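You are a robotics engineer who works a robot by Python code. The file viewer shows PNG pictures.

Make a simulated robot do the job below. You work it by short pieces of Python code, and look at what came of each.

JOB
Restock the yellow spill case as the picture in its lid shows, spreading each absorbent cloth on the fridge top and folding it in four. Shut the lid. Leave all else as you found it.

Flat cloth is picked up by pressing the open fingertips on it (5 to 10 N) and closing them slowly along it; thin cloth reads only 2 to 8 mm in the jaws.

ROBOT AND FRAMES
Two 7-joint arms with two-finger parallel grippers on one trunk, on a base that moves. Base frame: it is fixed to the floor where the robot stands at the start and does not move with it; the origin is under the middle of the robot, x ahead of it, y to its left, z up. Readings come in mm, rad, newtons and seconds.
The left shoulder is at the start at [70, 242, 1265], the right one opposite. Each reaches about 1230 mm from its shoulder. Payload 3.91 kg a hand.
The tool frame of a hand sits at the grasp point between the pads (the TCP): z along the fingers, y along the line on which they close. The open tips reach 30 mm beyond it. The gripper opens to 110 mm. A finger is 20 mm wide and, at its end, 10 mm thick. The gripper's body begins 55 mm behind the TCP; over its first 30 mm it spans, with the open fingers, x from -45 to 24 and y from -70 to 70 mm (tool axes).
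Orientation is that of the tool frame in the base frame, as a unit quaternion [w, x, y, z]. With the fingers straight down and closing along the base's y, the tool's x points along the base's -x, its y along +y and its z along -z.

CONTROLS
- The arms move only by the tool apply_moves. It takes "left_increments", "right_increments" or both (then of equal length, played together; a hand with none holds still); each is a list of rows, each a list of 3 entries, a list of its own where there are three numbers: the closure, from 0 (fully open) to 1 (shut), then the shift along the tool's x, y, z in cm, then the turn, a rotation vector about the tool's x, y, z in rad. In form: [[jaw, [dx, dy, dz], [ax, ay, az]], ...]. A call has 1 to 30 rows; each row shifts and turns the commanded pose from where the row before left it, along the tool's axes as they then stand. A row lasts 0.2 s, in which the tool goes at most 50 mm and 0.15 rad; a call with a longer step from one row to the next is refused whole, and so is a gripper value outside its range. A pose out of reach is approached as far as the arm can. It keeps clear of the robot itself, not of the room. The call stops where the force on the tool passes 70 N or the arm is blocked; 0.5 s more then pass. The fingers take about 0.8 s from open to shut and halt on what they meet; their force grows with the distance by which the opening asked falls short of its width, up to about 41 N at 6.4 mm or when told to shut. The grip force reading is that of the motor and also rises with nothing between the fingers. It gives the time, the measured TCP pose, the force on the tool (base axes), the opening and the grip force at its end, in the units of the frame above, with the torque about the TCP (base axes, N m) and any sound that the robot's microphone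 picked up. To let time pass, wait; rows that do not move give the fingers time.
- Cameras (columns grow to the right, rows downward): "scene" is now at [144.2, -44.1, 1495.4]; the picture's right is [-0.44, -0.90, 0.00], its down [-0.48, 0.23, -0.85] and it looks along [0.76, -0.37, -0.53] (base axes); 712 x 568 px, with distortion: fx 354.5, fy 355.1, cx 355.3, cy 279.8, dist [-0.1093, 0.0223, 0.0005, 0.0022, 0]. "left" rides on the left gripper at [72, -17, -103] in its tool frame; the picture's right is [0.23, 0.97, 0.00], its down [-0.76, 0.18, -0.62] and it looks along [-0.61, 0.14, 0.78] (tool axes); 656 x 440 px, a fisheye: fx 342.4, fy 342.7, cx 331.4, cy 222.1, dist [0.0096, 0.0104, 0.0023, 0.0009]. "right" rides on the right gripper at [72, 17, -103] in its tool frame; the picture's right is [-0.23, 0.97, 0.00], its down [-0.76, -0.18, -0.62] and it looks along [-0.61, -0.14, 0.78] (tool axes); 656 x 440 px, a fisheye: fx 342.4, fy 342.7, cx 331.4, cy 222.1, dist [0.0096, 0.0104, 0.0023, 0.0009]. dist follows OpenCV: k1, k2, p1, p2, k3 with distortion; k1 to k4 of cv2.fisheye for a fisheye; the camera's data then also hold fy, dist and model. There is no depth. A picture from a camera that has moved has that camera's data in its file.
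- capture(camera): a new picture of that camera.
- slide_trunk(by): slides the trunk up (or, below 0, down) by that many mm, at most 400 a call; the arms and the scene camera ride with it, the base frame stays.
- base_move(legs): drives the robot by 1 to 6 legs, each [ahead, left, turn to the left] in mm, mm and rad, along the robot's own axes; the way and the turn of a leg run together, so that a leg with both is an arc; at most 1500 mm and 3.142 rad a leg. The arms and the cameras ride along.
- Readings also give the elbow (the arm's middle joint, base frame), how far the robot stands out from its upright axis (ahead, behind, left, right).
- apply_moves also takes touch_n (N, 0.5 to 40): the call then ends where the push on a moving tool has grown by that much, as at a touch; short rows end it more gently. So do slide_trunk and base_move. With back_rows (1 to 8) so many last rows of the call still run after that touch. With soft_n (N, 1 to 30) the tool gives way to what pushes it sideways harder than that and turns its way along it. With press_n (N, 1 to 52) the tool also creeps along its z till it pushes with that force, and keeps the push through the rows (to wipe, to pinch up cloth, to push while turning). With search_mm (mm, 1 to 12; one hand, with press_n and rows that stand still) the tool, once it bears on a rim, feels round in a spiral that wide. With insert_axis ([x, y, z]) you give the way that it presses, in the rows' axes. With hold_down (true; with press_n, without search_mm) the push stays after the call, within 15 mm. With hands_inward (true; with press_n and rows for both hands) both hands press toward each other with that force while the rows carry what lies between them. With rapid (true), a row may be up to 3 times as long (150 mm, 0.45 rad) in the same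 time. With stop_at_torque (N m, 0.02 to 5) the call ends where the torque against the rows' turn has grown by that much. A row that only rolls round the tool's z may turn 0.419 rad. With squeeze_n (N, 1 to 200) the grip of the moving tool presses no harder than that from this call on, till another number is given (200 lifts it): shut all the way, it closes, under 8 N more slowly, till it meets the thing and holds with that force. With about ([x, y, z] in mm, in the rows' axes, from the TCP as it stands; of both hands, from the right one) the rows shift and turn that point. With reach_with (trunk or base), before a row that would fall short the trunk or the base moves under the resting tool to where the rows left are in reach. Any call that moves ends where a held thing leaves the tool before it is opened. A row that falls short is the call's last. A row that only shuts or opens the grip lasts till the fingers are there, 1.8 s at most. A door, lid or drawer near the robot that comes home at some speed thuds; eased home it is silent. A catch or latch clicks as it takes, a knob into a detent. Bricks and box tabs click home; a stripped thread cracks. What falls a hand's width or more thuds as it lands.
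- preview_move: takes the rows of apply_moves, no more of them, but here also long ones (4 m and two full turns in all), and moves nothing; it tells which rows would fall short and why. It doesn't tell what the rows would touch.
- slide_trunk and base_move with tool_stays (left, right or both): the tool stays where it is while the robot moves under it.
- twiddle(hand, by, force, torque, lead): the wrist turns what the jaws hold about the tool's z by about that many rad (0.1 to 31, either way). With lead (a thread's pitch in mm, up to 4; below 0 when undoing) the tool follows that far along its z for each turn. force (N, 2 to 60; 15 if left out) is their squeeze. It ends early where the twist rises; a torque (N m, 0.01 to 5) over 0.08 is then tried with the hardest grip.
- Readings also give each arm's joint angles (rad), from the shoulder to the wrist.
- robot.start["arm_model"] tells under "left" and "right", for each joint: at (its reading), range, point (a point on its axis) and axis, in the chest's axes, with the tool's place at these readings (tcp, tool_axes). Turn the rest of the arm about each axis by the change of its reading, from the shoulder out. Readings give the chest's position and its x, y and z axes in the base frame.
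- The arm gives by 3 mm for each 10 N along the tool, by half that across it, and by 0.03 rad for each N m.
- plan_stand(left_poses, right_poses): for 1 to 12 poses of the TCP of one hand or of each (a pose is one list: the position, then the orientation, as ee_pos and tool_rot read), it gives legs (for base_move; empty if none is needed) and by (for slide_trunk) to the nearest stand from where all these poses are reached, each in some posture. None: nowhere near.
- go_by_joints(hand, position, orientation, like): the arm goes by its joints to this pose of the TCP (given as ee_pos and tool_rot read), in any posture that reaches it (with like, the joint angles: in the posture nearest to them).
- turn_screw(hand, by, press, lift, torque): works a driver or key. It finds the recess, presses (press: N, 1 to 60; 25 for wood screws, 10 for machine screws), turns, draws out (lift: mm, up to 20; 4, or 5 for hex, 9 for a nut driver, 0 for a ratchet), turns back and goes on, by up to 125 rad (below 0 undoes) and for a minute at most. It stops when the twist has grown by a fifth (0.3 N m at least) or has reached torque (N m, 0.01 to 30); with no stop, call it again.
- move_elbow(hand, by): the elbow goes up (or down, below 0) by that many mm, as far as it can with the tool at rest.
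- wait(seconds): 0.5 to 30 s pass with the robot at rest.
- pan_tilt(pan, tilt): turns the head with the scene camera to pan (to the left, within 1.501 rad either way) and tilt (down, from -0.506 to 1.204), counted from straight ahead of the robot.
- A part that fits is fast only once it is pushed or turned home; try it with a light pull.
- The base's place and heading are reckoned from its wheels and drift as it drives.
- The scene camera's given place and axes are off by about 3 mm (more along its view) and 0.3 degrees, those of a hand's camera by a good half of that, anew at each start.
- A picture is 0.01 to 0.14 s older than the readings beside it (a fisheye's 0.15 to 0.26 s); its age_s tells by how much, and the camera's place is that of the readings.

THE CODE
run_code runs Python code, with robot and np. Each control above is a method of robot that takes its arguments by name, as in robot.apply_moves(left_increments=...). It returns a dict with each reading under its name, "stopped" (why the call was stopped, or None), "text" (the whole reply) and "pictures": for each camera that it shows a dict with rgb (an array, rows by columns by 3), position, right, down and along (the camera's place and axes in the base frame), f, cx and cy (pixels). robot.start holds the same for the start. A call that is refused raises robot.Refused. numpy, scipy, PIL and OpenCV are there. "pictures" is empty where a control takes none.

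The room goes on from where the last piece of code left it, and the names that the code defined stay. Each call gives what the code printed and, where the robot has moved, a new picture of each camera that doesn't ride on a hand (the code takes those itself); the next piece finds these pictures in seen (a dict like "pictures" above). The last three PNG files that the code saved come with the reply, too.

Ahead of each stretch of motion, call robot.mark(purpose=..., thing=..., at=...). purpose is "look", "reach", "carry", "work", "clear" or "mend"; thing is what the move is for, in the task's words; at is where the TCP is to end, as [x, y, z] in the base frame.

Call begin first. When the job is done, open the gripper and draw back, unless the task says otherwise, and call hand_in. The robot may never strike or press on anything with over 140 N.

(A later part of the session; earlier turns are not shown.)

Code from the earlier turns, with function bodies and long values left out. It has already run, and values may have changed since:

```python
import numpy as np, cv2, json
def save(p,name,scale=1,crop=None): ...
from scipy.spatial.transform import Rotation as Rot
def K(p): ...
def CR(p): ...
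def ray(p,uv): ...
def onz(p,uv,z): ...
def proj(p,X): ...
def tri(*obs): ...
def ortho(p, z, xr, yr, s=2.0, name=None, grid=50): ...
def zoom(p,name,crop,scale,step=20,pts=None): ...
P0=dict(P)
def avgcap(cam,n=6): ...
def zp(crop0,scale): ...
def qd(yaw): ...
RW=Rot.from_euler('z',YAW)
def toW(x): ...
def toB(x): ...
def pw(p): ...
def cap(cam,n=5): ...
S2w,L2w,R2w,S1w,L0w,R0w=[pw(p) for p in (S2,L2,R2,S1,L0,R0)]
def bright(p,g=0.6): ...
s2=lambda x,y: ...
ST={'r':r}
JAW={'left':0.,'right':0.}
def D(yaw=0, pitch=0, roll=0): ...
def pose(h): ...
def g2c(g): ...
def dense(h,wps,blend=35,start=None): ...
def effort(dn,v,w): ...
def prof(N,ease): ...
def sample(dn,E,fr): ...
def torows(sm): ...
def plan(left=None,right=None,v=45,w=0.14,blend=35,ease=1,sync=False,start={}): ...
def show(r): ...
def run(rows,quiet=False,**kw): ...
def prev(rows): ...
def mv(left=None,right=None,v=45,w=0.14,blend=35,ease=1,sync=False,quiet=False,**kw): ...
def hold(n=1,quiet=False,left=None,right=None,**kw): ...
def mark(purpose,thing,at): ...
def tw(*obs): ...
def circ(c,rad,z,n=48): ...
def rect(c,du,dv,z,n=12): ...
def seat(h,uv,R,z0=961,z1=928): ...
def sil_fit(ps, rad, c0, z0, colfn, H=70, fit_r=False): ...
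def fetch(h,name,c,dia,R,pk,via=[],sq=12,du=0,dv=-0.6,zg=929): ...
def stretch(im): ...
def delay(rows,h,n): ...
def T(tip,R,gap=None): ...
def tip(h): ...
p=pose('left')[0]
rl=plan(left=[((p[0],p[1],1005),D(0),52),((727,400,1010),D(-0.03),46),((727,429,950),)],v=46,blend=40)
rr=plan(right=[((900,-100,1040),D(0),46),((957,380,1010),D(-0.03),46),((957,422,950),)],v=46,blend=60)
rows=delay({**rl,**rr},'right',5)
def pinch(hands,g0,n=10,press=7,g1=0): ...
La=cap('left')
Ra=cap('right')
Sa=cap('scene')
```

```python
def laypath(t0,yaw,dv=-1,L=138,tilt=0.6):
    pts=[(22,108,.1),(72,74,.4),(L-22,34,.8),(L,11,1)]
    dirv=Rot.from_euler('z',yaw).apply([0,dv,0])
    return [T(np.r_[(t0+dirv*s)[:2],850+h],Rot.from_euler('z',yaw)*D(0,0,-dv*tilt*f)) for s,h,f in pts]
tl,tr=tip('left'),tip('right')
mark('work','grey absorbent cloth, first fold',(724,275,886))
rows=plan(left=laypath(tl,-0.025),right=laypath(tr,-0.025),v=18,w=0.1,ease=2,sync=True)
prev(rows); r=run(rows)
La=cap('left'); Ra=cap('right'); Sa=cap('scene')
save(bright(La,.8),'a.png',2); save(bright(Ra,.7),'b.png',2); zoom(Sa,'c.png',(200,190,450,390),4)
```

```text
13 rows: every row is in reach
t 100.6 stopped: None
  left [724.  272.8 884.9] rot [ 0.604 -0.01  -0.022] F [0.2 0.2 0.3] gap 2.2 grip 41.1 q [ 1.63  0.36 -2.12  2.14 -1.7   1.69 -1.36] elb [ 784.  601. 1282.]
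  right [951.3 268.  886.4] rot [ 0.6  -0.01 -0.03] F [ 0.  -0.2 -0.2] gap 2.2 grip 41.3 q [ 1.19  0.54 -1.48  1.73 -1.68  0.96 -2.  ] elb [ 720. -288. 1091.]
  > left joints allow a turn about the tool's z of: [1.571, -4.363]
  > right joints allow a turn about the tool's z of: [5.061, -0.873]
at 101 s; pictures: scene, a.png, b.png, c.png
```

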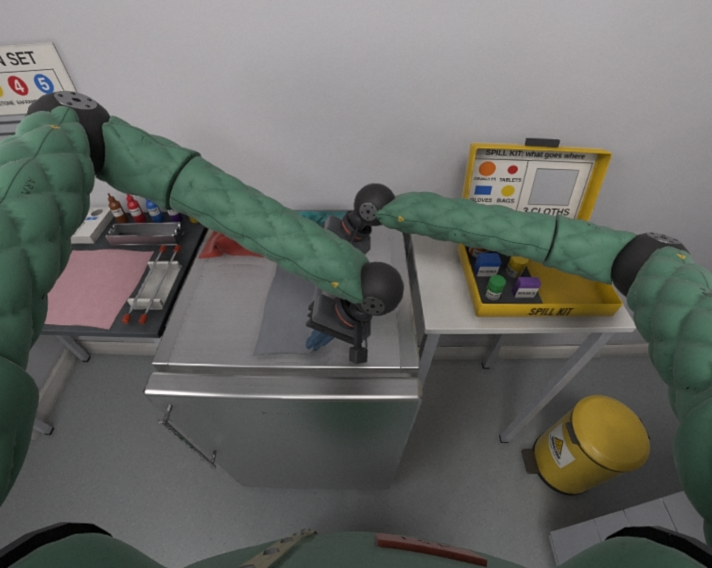

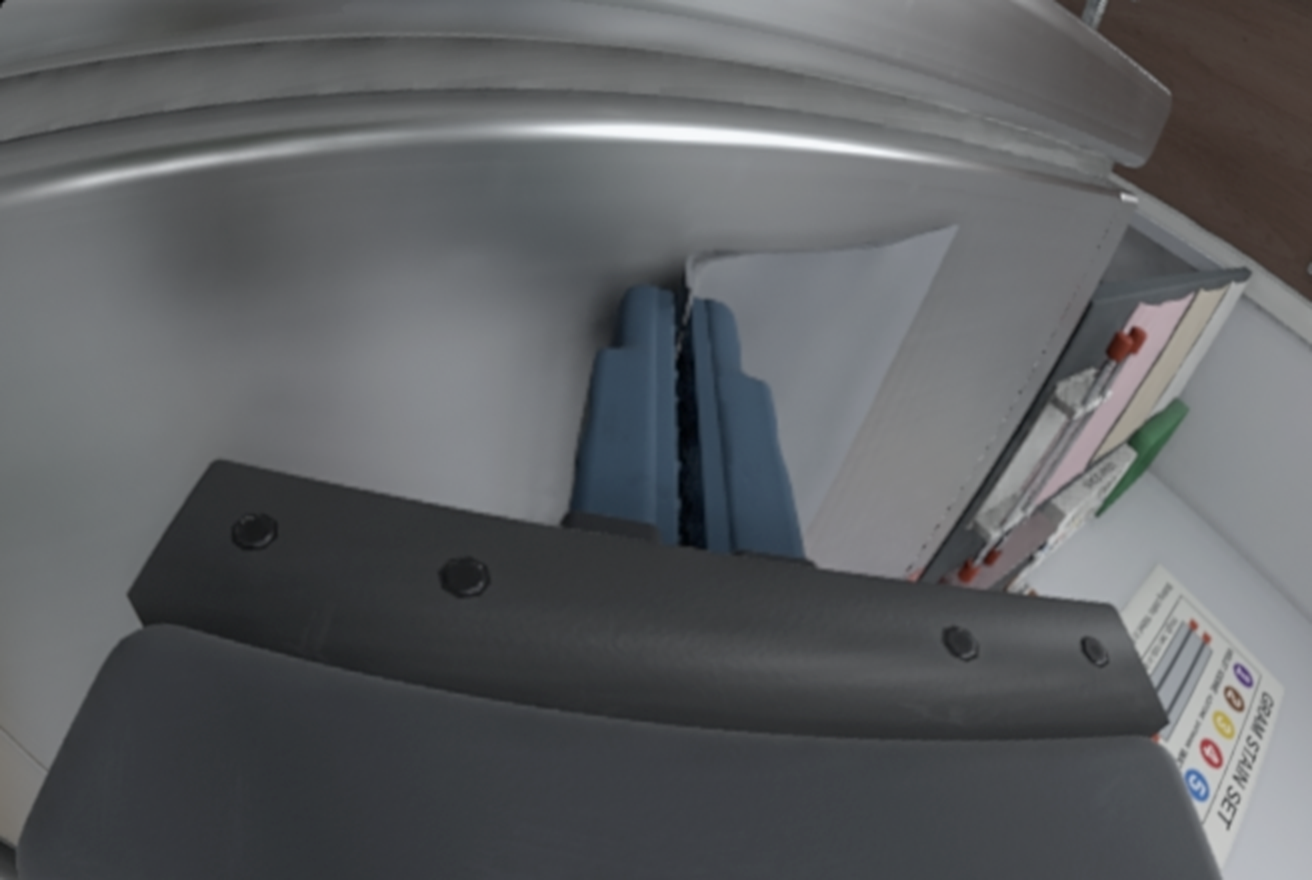

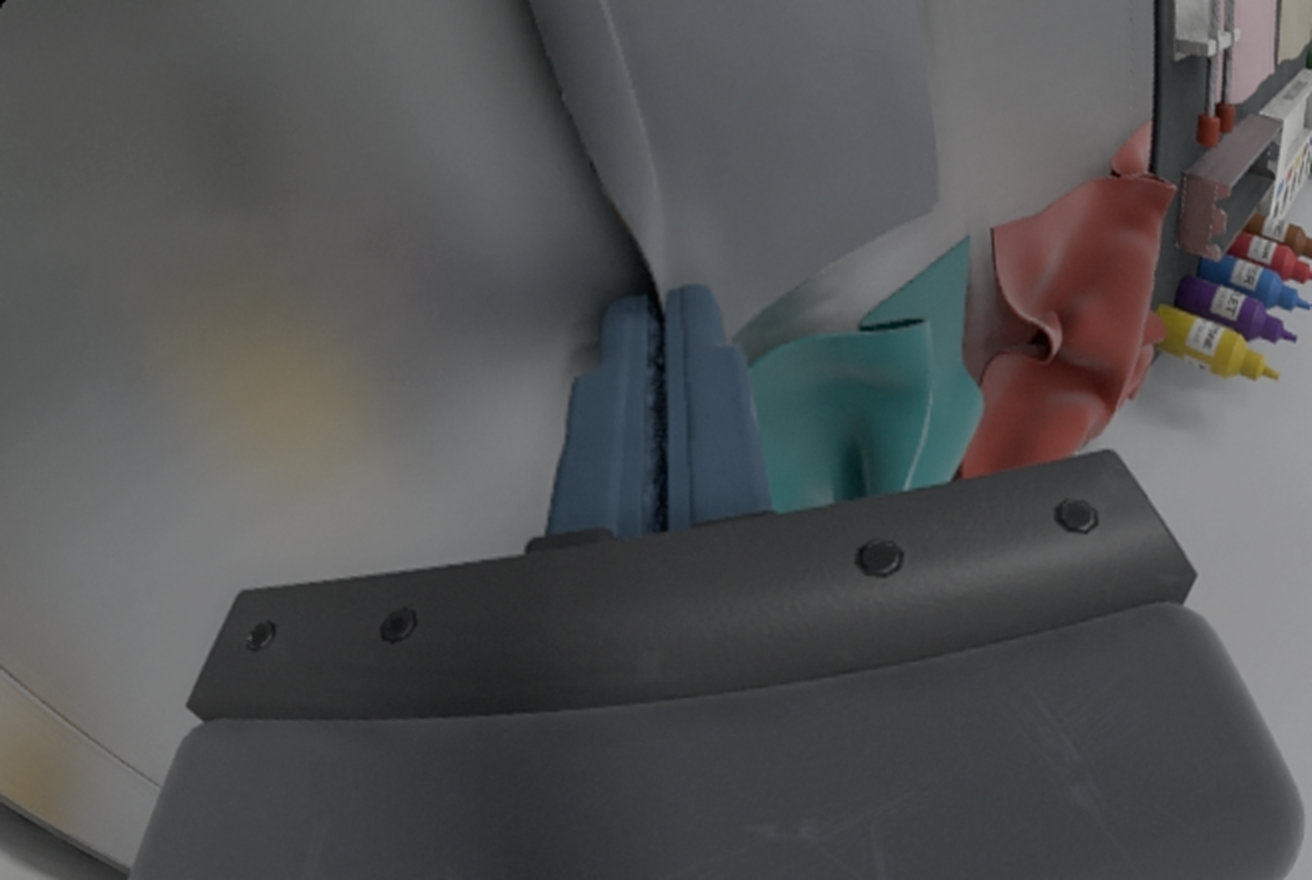

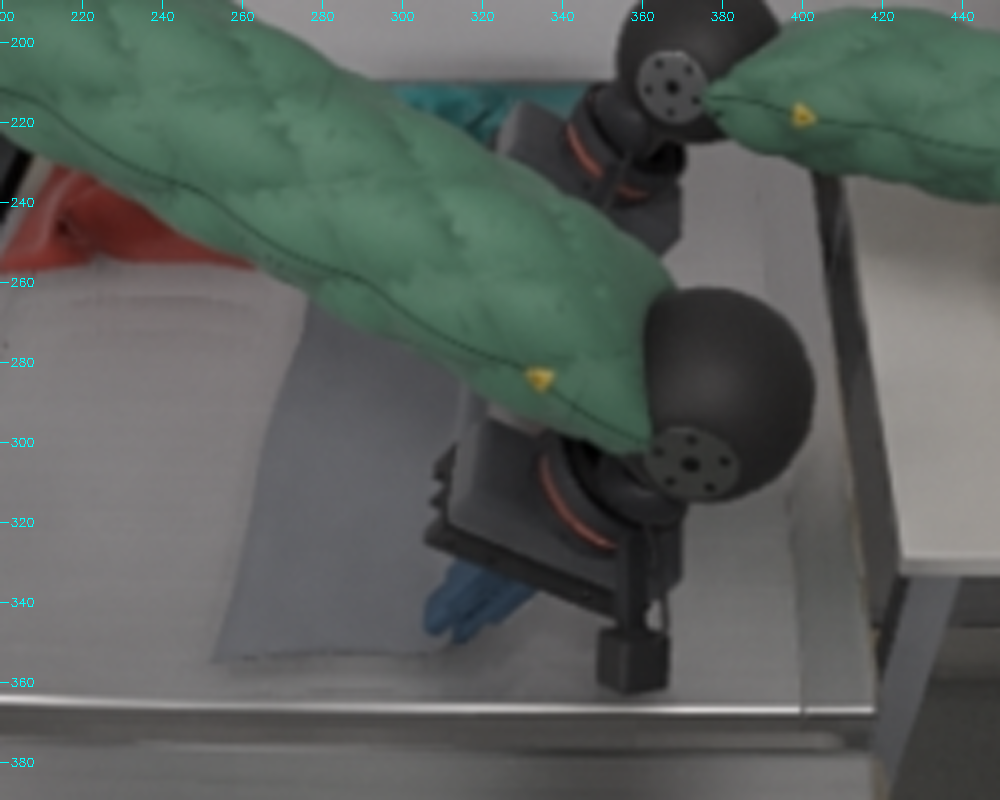

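```python
mark('clear','grey absorbent cloth',(724,250,920))
hold(3,left=16,right=16,quiet=True)
pl,Rl=pose('left'); pr,Rr=pose('right')
bl=pl-Rl.apply([0,0,28])+[0,-8,0]; br=pr-Rr.apply([0,0,28])+[0,-8,0]
mark('reach','grey absorbent cloth, second fold',(838,340,960))
rl=plan(left=[(bl,Rl,16),(bl+[0,10,70],D(0,0,0.4),20),((800,600,1030),D(0),46)],v=42,blend=25)
rr=plan(right=[(br,Rr,16),(br+[0,0,70],D(-0.1,0,0.4),20),((900,270,990),D(-1.0),40),((838,340,965),D(-np.pi/2-0.025),50)],v=36,w=0.13,blend=25)
rows=delay({**rl,**rr},'right',0)
prev(rows); print(len(rl['left']),len(rr['right']))
def simrows(h,rows):
    p,R=pose(h); o=[]
    for j,d_,a_ in rows: p=p+R.apply(np.array(d_)*10); R=R*Rot.from_rotvec(a_); o.append((p,R))
    return o
def handpts(p,R):
    loc=[[x,y,z] for x in(-45,24) for y in(-70,0,70) for z in(-55,-110)]+[[95,0,-103],[72,30,-103],[72,-30,-103],[0,0,30]]+[[x,y,-190] for x,y in((50,0),(-50,0),(0,50),(0,-50))]
    return p+R.apply(loc)
def mind(rows):
    A=simrows('left',rows['left']); B=simrows('right',rows['right'])
    return [int(np.linalg.norm(handpts(*x)[:,None]-handpts(*y)[None],axis=2).min()) for x,y in zip(A,B)]
print(mind(rows))
```

```text
16 rows: every row is in reach
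12 16
[87, 88, 86, 75, 57, 50, 58, 77, 102, 130, 155, 156, 137, 119, 103, 96]
at 103 s; pictures: scene
```

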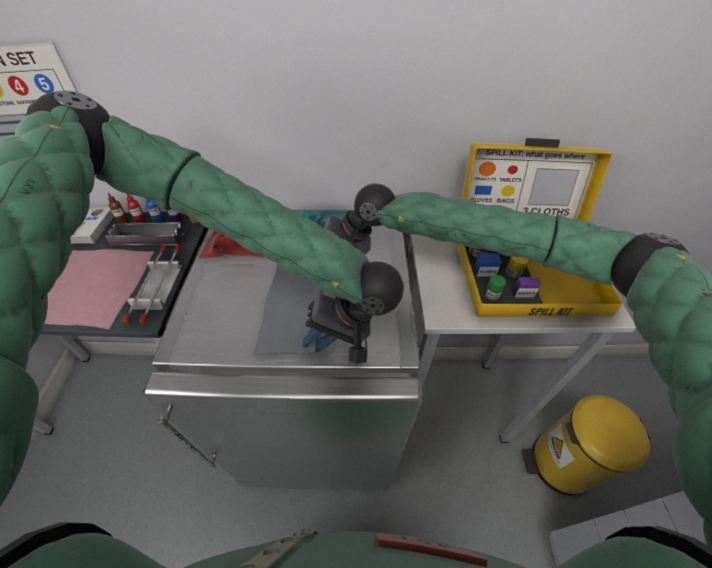

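```python
rl=plan(left=[(bl,Rl,16),(bl+[0,0,70],D(0,0,0.4),20),((740,480,1020),D(0),40),((860,620,1040),D(0),46)],v=42,blend=35)
rows=delay({**rl,**rr},'right',0); print(mind(rows))
r=run(rows)
La=cap('left'); Ra=cap('right'); Sa=cap('scene')
ortho(bright(Ra,.8),852,(670,1010),(220,480),3.5,'a.png')
ortho(Sa,852,(670,1010),(220,480),3.5,'b.png');
```

```text
[87, 87, 85, 82, 70, 66, 74, 93, 107, 113, 122, 133, 144, 140, 125, 118]
t 107.0 stopped: None
  left [ 859.3  620.1 1038.9] rot [-0.002 -0.     0.003] F [-0.4 -0.1  0.1] gap 45.9 grip 0.0 q [ 1.83  1.23 -1.94  2.04 -1.56  1.42 -2.35] elb [ 473.  939. 1310.]
  right [836.5 339.7 964.4] rot [-0.002 -0.005 -1.594] F [ 0.2 -0.2  0. ] gap 48.5 grip 0.1 q [ 1.4   0.29 -1.58  1.86 -1.76  1.56  0.02] elb [ 789. -162. 1175.]
  > left joints allow a turn about the tool's z of: [0.524, -5.236]
  > right joints allow a turn about the tool's z of: [3.142, -2.967]
at 107 s; pictures: scene, a.png, b.png
```

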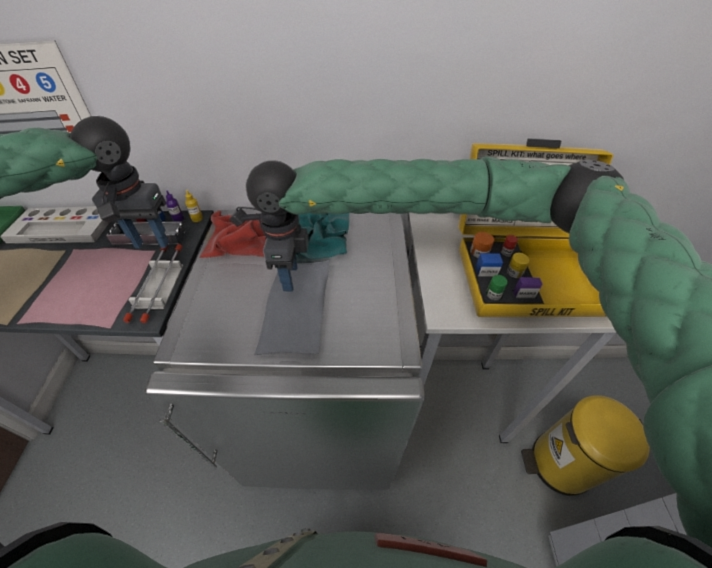

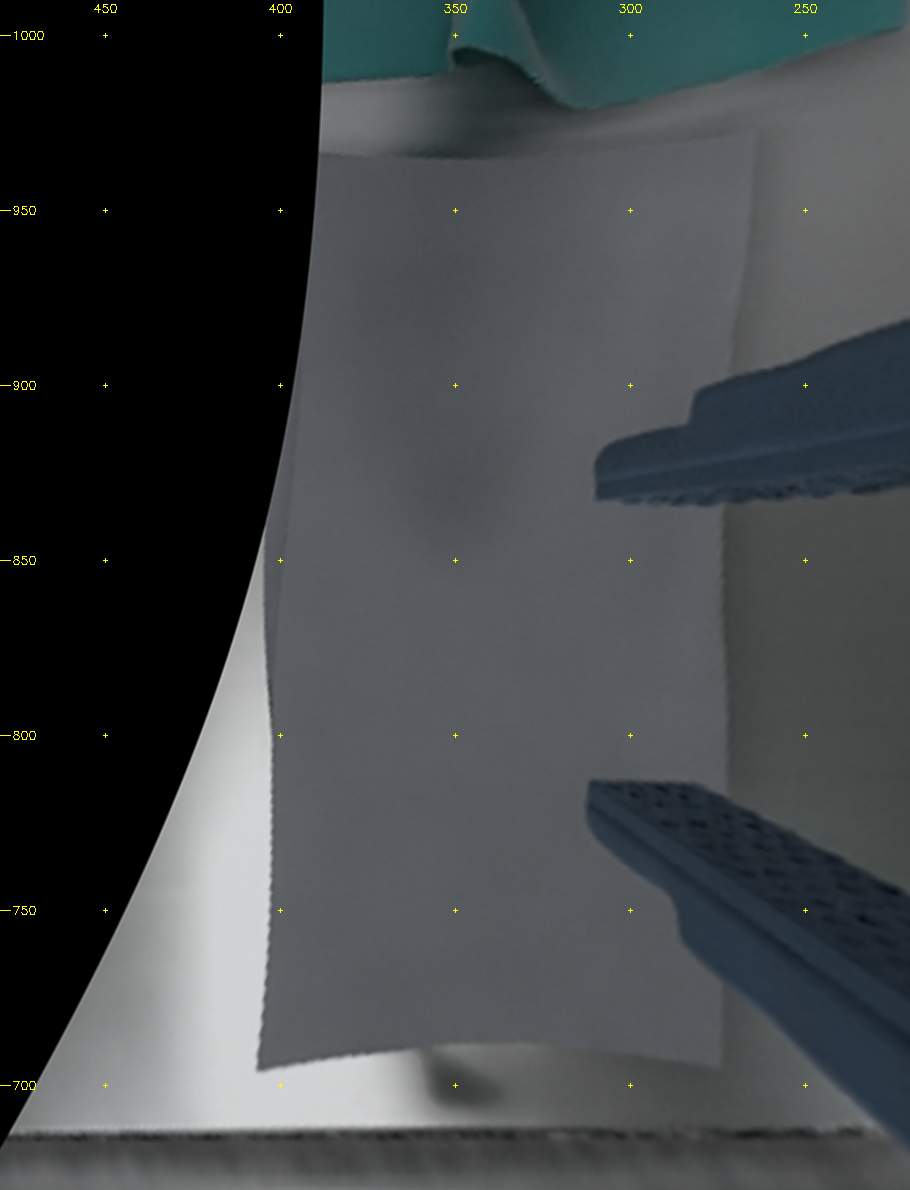

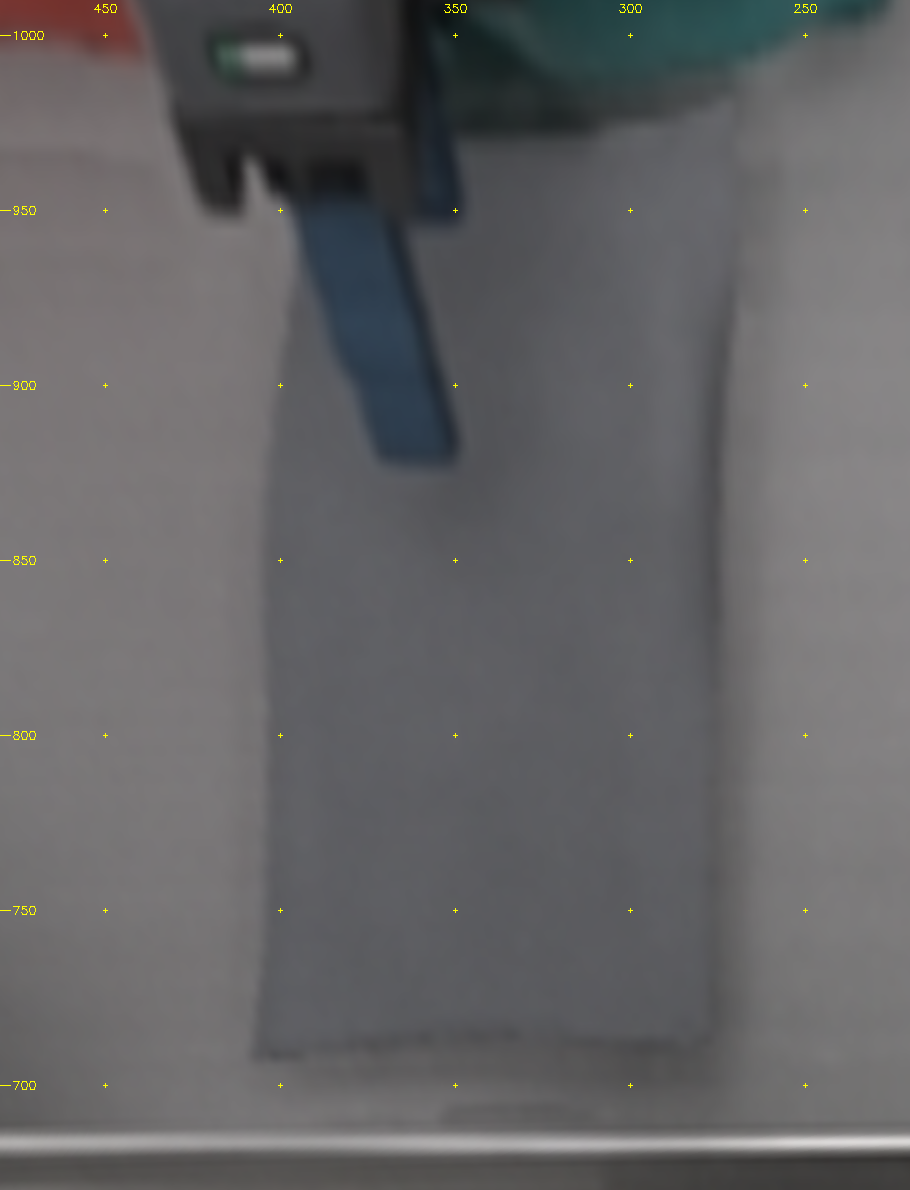

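```python
AM=robot.start['arm_model']
def fk(h,q,chest=None):
    m=AM[h]; r=ST['r']; C=np.array(r['chest axes']).T; c0=np.array(r['chest position'])
    R=np.eye(3); t=np.zeros(3); pts=[]
    for i in range(7):
        ax=np.array(m['axis'][i]); ax/=np.linalg.norm(ax); p=np.array(m['point'][i])
        pts.append(R@p+t)
        Ri=Rot.from_rotvec(ax*(q[i]-m['at'][i])).as_matrix()
        t=R@(p-Ri@p)+t; R=R@Ri
    tcp=R@np.array(m['tcp'])+t; A=R@np.array(m['tool_axes']).T
    W=RW.inv().as_matrix()
    return W@(C@tcp+c0), Rot.from_matrix(W@C@A), [W@(C@x+c0) for x in pts]
for h in('left','right'):
    p,R,pts=fk(h,ST['r'][h+'_joint angles']); print(p.round(),(R.inv()*pose(h)[1]).magnitude(),pts[3].round(),pose(h)[0].round())
from scipy.optimize import least_squares
def ik(h,p,R,q0,ez):
    def f(q):
        a_,b_,pts=fk(h,q); return np.r_[(a_-p),300*(b_*R.inv()).as_rotvec(),.3*(pts[3][2]-ez)]
    s=least_squares(f,q0); return s.x,fk(h,s.x)[2][3]
def pairpose(c,half,phi=0,lean=0.17,pitch=0):
    o={}
    for h,s in(('left',1),('right',-1)):
        R=Rot.from_euler('z',phi)*D(-s*np.pi/2,pitch,-s*lean)
        o[h]=T(np.array(c)+Rot.from_euler('z',phi).apply([0,s*half,0]),R)
    return o
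for c,pitch in(((838,338,852),0),((838,338,1000),0),((990,-300,1000),0),((885,-300,865),.55)):
    o=pairpose(c,50,0,.17,pitch)
    for h in o:
        out=[]
        for ez in(1300,1200,1100,1000):
            q0=np.array(ST['r'][h+'_joint angles']); q0[6]=2.8
            q,e=ik(h,o[h][0],o[h][1],q0,ez); out.append((round(q[6],2),round(q[1],2),round(q[4],2)))
        print(c,h,out)
```

```text
[ 850.  624. 1044.] 0.011282839528221815 [ 473.  949. 1304.] [ 859.  620. 1039.]
[827. 343. 970.] 0.010302442251859277 [ 789. -154. 1178.] [837. 340. 964.]
(838, 338, 852) left [(np.float64(2.76), np.float64(0.83), np.float64(-1.64)), (np.float64(2.72), np.float64(0.91), np.float64(-1.75)), (np.float64(2.67), np.float64(0.92), np.float64(-1.85)), (np.float64(2.59), np.float64(0.83), np.float64(-1.97))]
(838, 338, 852) right [(np.float64(3.11), np.float64(0.35), np.float64(-1.63)), (np.float64(3.07), np.float64(0.43), np.float64(-1.76)), (np.float64(3.01), np.float64(0.45), np.float64(-1.89)), (np.float64(2.93), np.float64(0.42), np.float64(-2.03))]
(838, 338, 1000) left [(np.float64(2.73), np.float64(0.94), np.float64(-1.52)), (np.float64(2.73), np.float64(0.95), np.float64(-1.62)), (np.float64(2.71), np.float64(0.89), np.float64(-1.72)), (np.float64(2.66), np.float64(0.75), np.float64(-1.84))]
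(838, 338, 1000) right [(np.float64(3.08), np.float64(0.45), np.float64(-1.56)), (np.float64(3.07), np.float64(0.46), np.float64(-1.68)), (np.float64(3.03), np.float64(0.43), np.float64(-1.81)), (np.float64(2.95), np.float64(0.33), np.float64(-1.96))]
(990, -300, 1000) left [(np.float64(2.71), np.float64(-0.37), np.float64(-1.2)), (np.float64(2.73), np.float64(-0.35), np.float64(-1.74)), (np.float64(2.6), np.float64(-0.46), np.float64(-2.38)), (np.float64(2.36), np.float64(-0.64), np.float64(-3.01))]
(990, -300, 1000) right [(np.float64(1.88), np.float64(1.17), np.float64(-1.33)), (np.float64(1.91), np.float64(1.16), np.float64(-1.55)), (np.float64(1.89), np.float64(1.03), np.float64(-1.77)), (np.float64(1.79), np.float64(0.8), np.float64(-2.07))]
(885, -300, 865) left [(np.float64(3.52), np.float64(-0.38), np.float64(-1.99)), (np.float64(3.38), np.float64(-0.28), np.float64(-2.21)), (np.float64(3.22), np.float64(-0.24), np.float64(-2.44)), (np.float64(3.01), np.float64(-0.25), np.float64(-2.7))]
(885, -300, 865) right [(np.float64(2.2), np.float64(1.41), np.float64(-1.9)), (np.float64(2.06), np.float64(1.45), np.float64(-1.93)), (np.float64(1.95), np.float64(1.88), np.float64(-1.99)), (np.float64(1.83), np.float64(2.1), np.float64(-2.07))]
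at 107 s; pictures: none, as the robot has not moved
```

```python
mark('reach','grey absorbent cloth, second fold',(838.3,338,883))
r=mv(right=[((838.3,338,915),D(-np.pi/2-0.02),74),((838.3,338,886),)],v=28,quiet=True)
mark('work','grey absorbent cloth, second fold',(838.3,338,882))
r=hold(3,right=74,press_n=7)
r=pinch(['right'],74,n=14)
Ra=cap('right'); Sa=cap('scene'); La=cap('left')
save(bright(Ra,.7),'b.png',2); zoom(Sa,'c.png',(200,220,400,380),5)
```

```text
t 109.1 stopped: None
  left [ 858.8  619.9 1039.3] rot [-0.002 -0.002  0.003] F [-0.4 -0.1  0.1] gap 45.9 grip 0.0 q [ 1.83  1.23 -1.94  2.04 -1.56  1.42 -2.35] elb [ 474.  940. 1310.]
  right [838.9 338.2 882.2] rot [ 0.002  0.002 -1.593] F [-0.2 -1.6  8.3] gap 73.8 grip 0.4 q [ 1.31  0.29 -1.65  1.81 -1.86  1.48 -0.  ] elb [ 779. -161. 1131.]
  > right joints allow a turn about the tool's z of: [3.316, -2.967]
t 117.4 stopped: None
  left [ 859.   620.  1039.4] rot [-0.002 -0.     0.003] F [-0.2 -0.1  0.3] gap 45.9 grip 0.0 q [ 1.83  1.23 -1.94  2.04 -1.56  1.42 -2.35] elb [ 474.  940. 1310.]
  right [839.  338.5 882.3] rot [ 0.002 -0.002 -1.596] F [ 1.1 -0.3  6.6] gap 6.5 grip 12.4 q [ 1.31  0.29 -1.65  1.81 -1.86  1.48 -0.  ] elb [ 780. -161. 1132.]
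  > right joints allow a turn about the tool's z of: [3.316, -2.967]
at 117 s; pictures: scene, b.png, c.png
```

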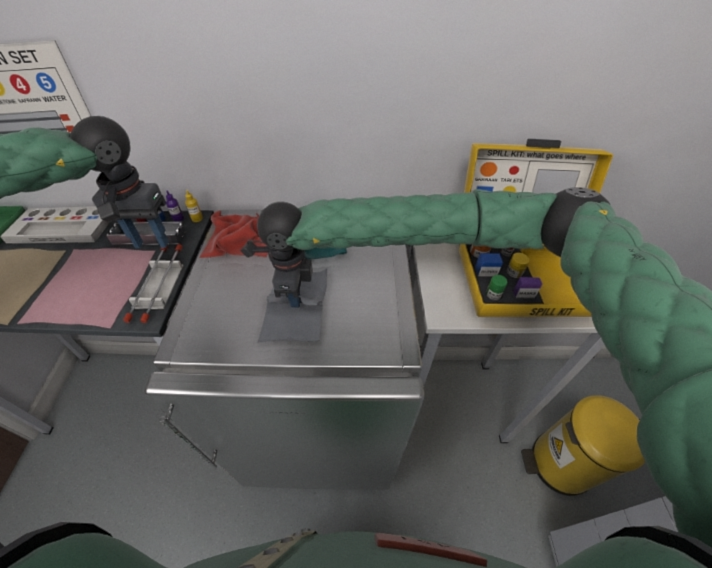

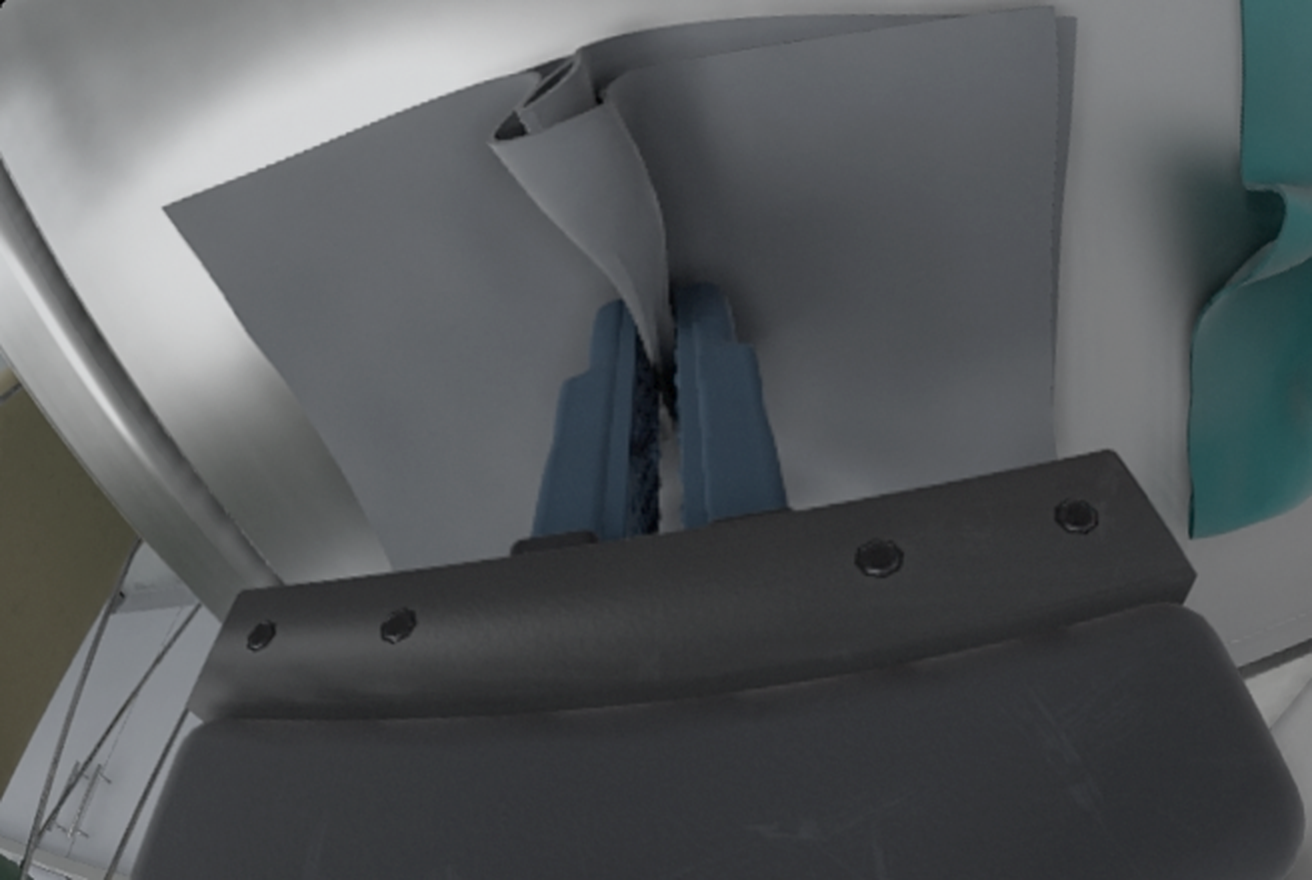

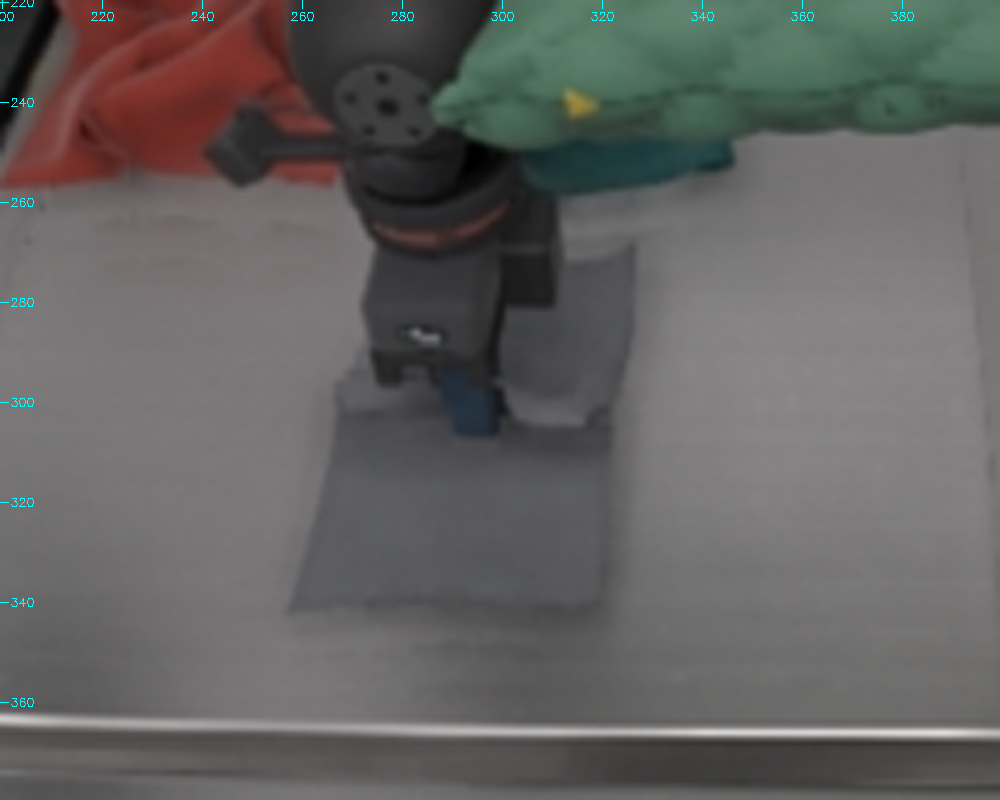

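```python
mark('work','grey absorbent cloth, second fold',(839,338,1010))
r=mv(right=[((839,338.5,1012),D(-np.pi/2-0.02),0)],v=22,ease=2)
import time; time.sleep(1)
Ra=cap('right',2); Sa=cap('scene',3); La=cap('left',2)
save(bright(Ra,.7),'b.png',2); zoom(Sa,'c.png',(200,200,400,360),5)
```

```text
t 119.5 stopped: None
  left [ 859.1  620.  1039.3] rot [-0.002 -0.     0.003] F [-0.1 -0.1  0.3] gap 45.9 grip 0.1 q [ 1.83  1.23 -1.94  2.04 -1.56  1.42 -2.35] elb [ 473.  939. 1310.]
  right [ 838.5  338.5 1008.5] rot [-0.002 -0.    -1.586] F [ 0.4 -0.4 -0.2] gap 6.2 grip 10.8 q [ 1.43  0.3  -1.54  1.87 -1.71  1.6   0.02] elb [ 792. -165. 1196.]
  > right joints allow a turn about the tool's z of: [3.142, -2.967]
at 121 s; pictures: scene, b.png, c.png
```

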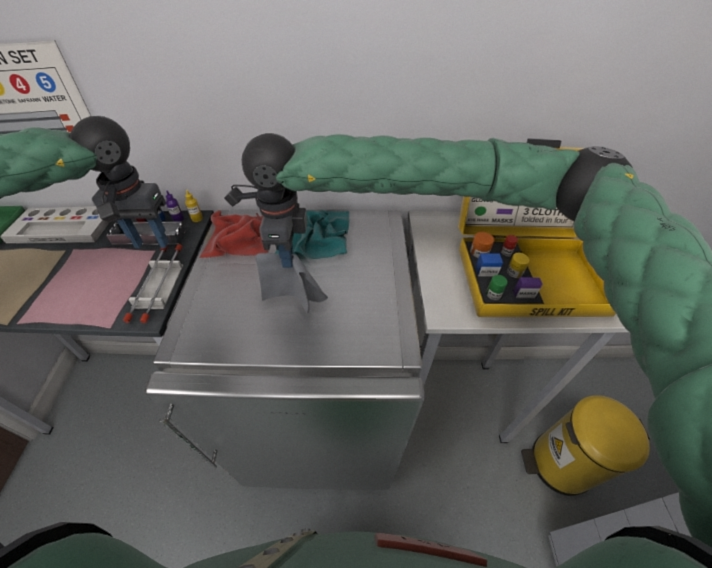

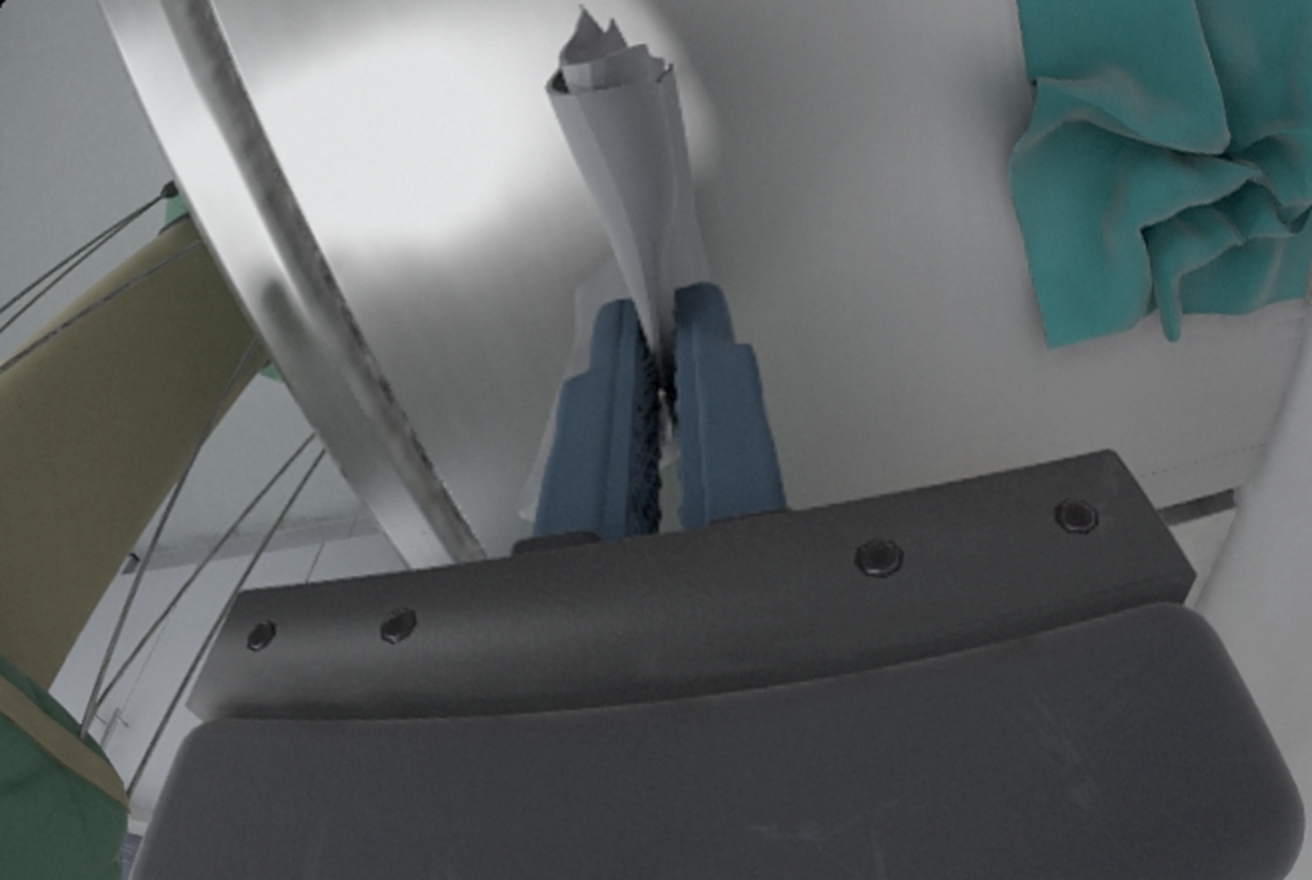

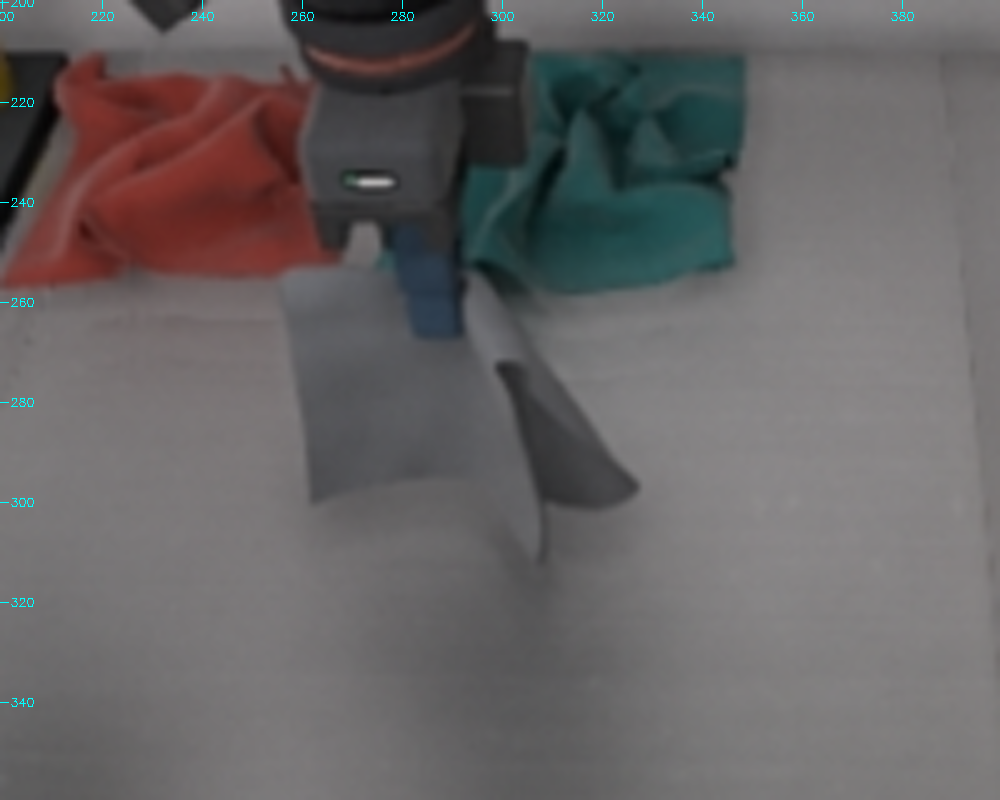

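```python
save(bright(La,.7),'a.png',2)
e=zp((200,200),5)
print('near half bottom',tri((Sa,e(542,562)),(Ra,s2(575,292))))
print('top right',tri((Sa,e(497,365)),(Ra,s2(520,515))))
print('far half bottom',[onz(Sa,e(640,487),z).round() for z in (880,890,900,910)])
print('left bottom',tri((Sa,e(312,501)),(Ra,s2(582,7))),'left top',tri((Sa,e(280,280)),(Ra,s2(547,88))))
```

```text
near half bottom (array([797. , 305.7, 875.5]), [2.7, 2.7])
top right (array([796.6, 309.1, 998.3]), [0.7, 0.7])
far half bottom [array([837., 264., 880.]), array([828., 263., 890.]), array([820., 262., 900.]), array([812., 261., 910.])]
left bottom (array([829.3, 408.6, 877.7]), [0.8, 0.8]) left top (array([ 835.8,  398.5, 1004.8]), [1.1, 1.1])
at 121 s; pictures: a.png
```

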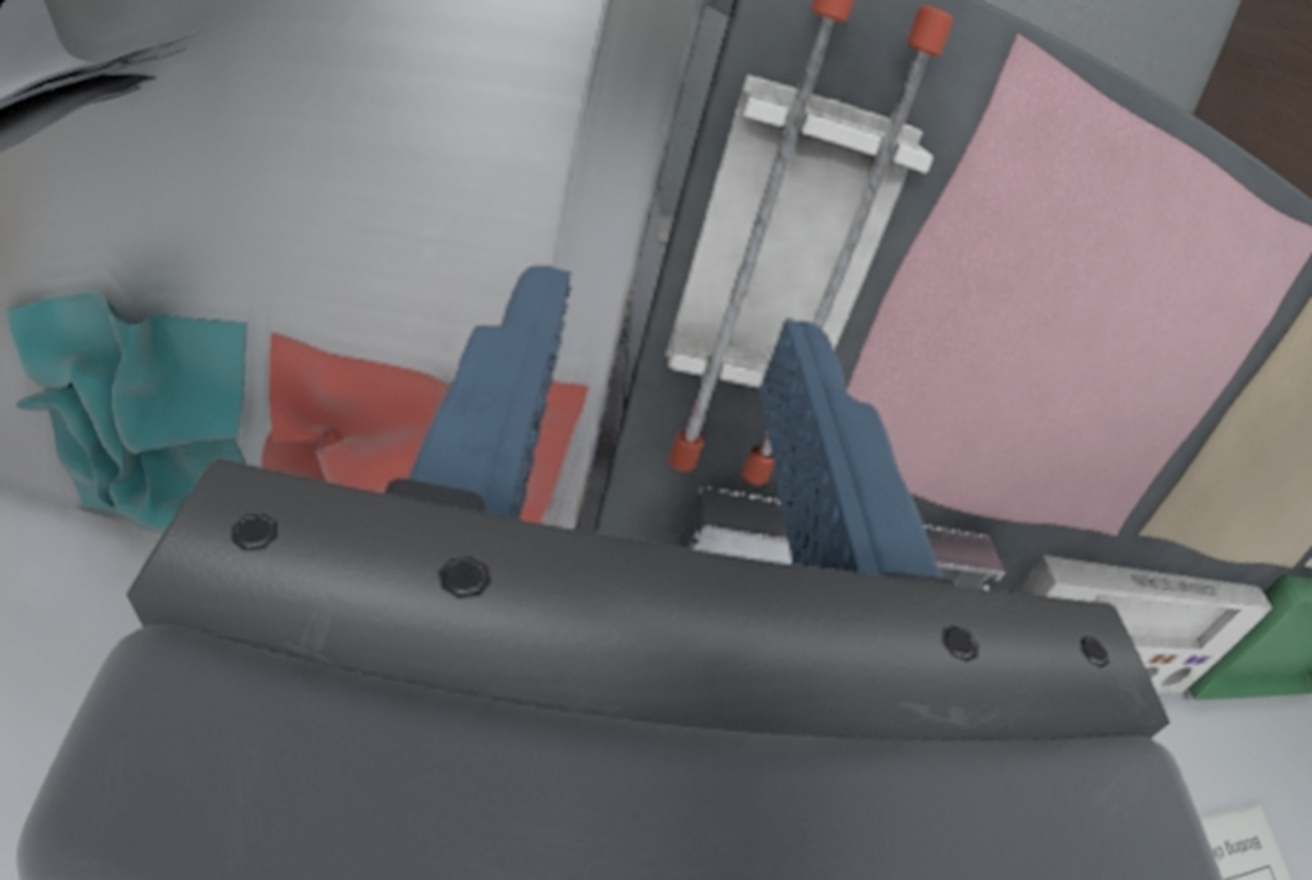

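```python
S0w=pw(P0['scene'])
for n,uv in (('corner',(475,432)),('cup rim',(655,381)),('cup foot',(643,413)),('tube top',(598,394)),('rack foot',(590,437)),('tool end',(707,381))):
    print(n,[onz(S0w,uv,z).round() for z in (850,900,1000)])
print('counter foot',onz(S2w,s2(1102,1070),0),onz(S2w,s2(1102,1070),100),onz(S2w,s2(1400,952),900),onz(S2w,s2(1400,952),850))
Y2=-1.5*np.pi
carry=[((850,300,1088),D(-np.pi/2-0.2),0),((880,30,1095),D(-np.pi+0.1)),((925,-270,1090),D(Y2+0.2,0.05)),T((976,-300,1040),D(Y2,0.15))]
rows=plan(right=carry,v=40,w=0.14,blend=50,ease=2); prev(rows)
def casepath(h0=854,u_end=868,tilt=0.55,vc=-300,yaw=Y2):
    return [T((u_end+du,vc,h0+h),D(yaw,tilt*f)) for du,h,f in ((109,118,.36),(90,94,.45),(50,64,.65),(17,34,.88),(0,14,1))]
rows2=plan(right=carry+casepath(),v=90,w=0.4,blend=20); prev(rows2)
```

```text
corner [array([ 471., -412.,  850.]), array([ 446., -382.,  900.]), array([ 396., -323., 1000.])]
cup rim [array([ 413., -919.,  850.]), array([ 392., -850.,  900.]), array([ 351., -713., 1000.])]
cup foot [array([ 361., -797.,  850.]), array([ 344., -737.,  900.]), array([ 311., -619., 1000.])]
tube top [array([ 443., -745.,  850.]), array([ 420., -689.,  900.]), array([ 374., -578., 1000.])]
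rack foot [array([ 367., -630.,  850.]), array([ 350., -583.,  900.]), array([ 316., -490., 1000.])]
tool end [array([  357., -1051.,   850.]), array([ 341., -972.,  900.]), array([ 309., -814., 1000.])]
counter foot [ 460.53196086 -496.29150858    0.        ] [ 452.37283439 -449.48311822  100.        ] [ 450.85028241 -342.73772526  900.        ] [ 460.49465533 -389.51148486  850.        ]
26 rows: every row is in reach
12 rows: every row is in reach
at 121 s; pictures: scene
```

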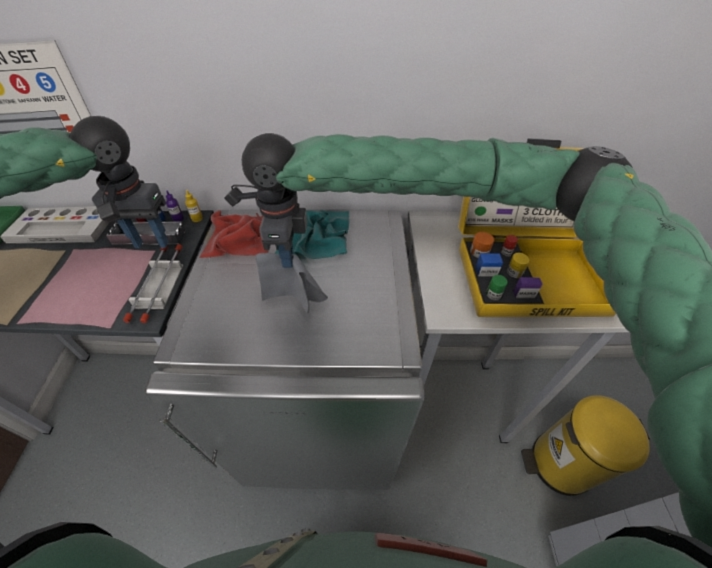

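```python
mark('carry','grey absorbent cloth',(972,-300,1070))
r=run(rows); time.sleep(1)
Ra=cap('right',2); Sa=cap('scene',3)
save(bright(Ra,.7),'b.png',2); zoom(Sa,'c.png',(440,120,680,330),5)
```

```text
t 127.2 stopped: None
  left [ 859.   618.6 1039.8] rot [-0.002 -0.     0.003] F [-0.   0.1  0.2] gap 45.9 grip 0.0 q [ 1.83  1.24 -1.94  2.04 -1.56  1.42 -2.36] elb [ 473.  940. 1309.]
  right [ 971.9 -299.8 1068.5] rot [-0.115 -0.113  1.571] F [ 0.2 -0.4 -0.1] gap 3.4 grip 41.3 q [ 1.41  1.21 -1.38  1.78 -1.7   1.5   2.14] elb [ 495. -537. 1239.]
  > right joints allow a turn about the tool's z of: [0.873, -5.061]
at 128 s; pictures: scene, b.png, c.png
```

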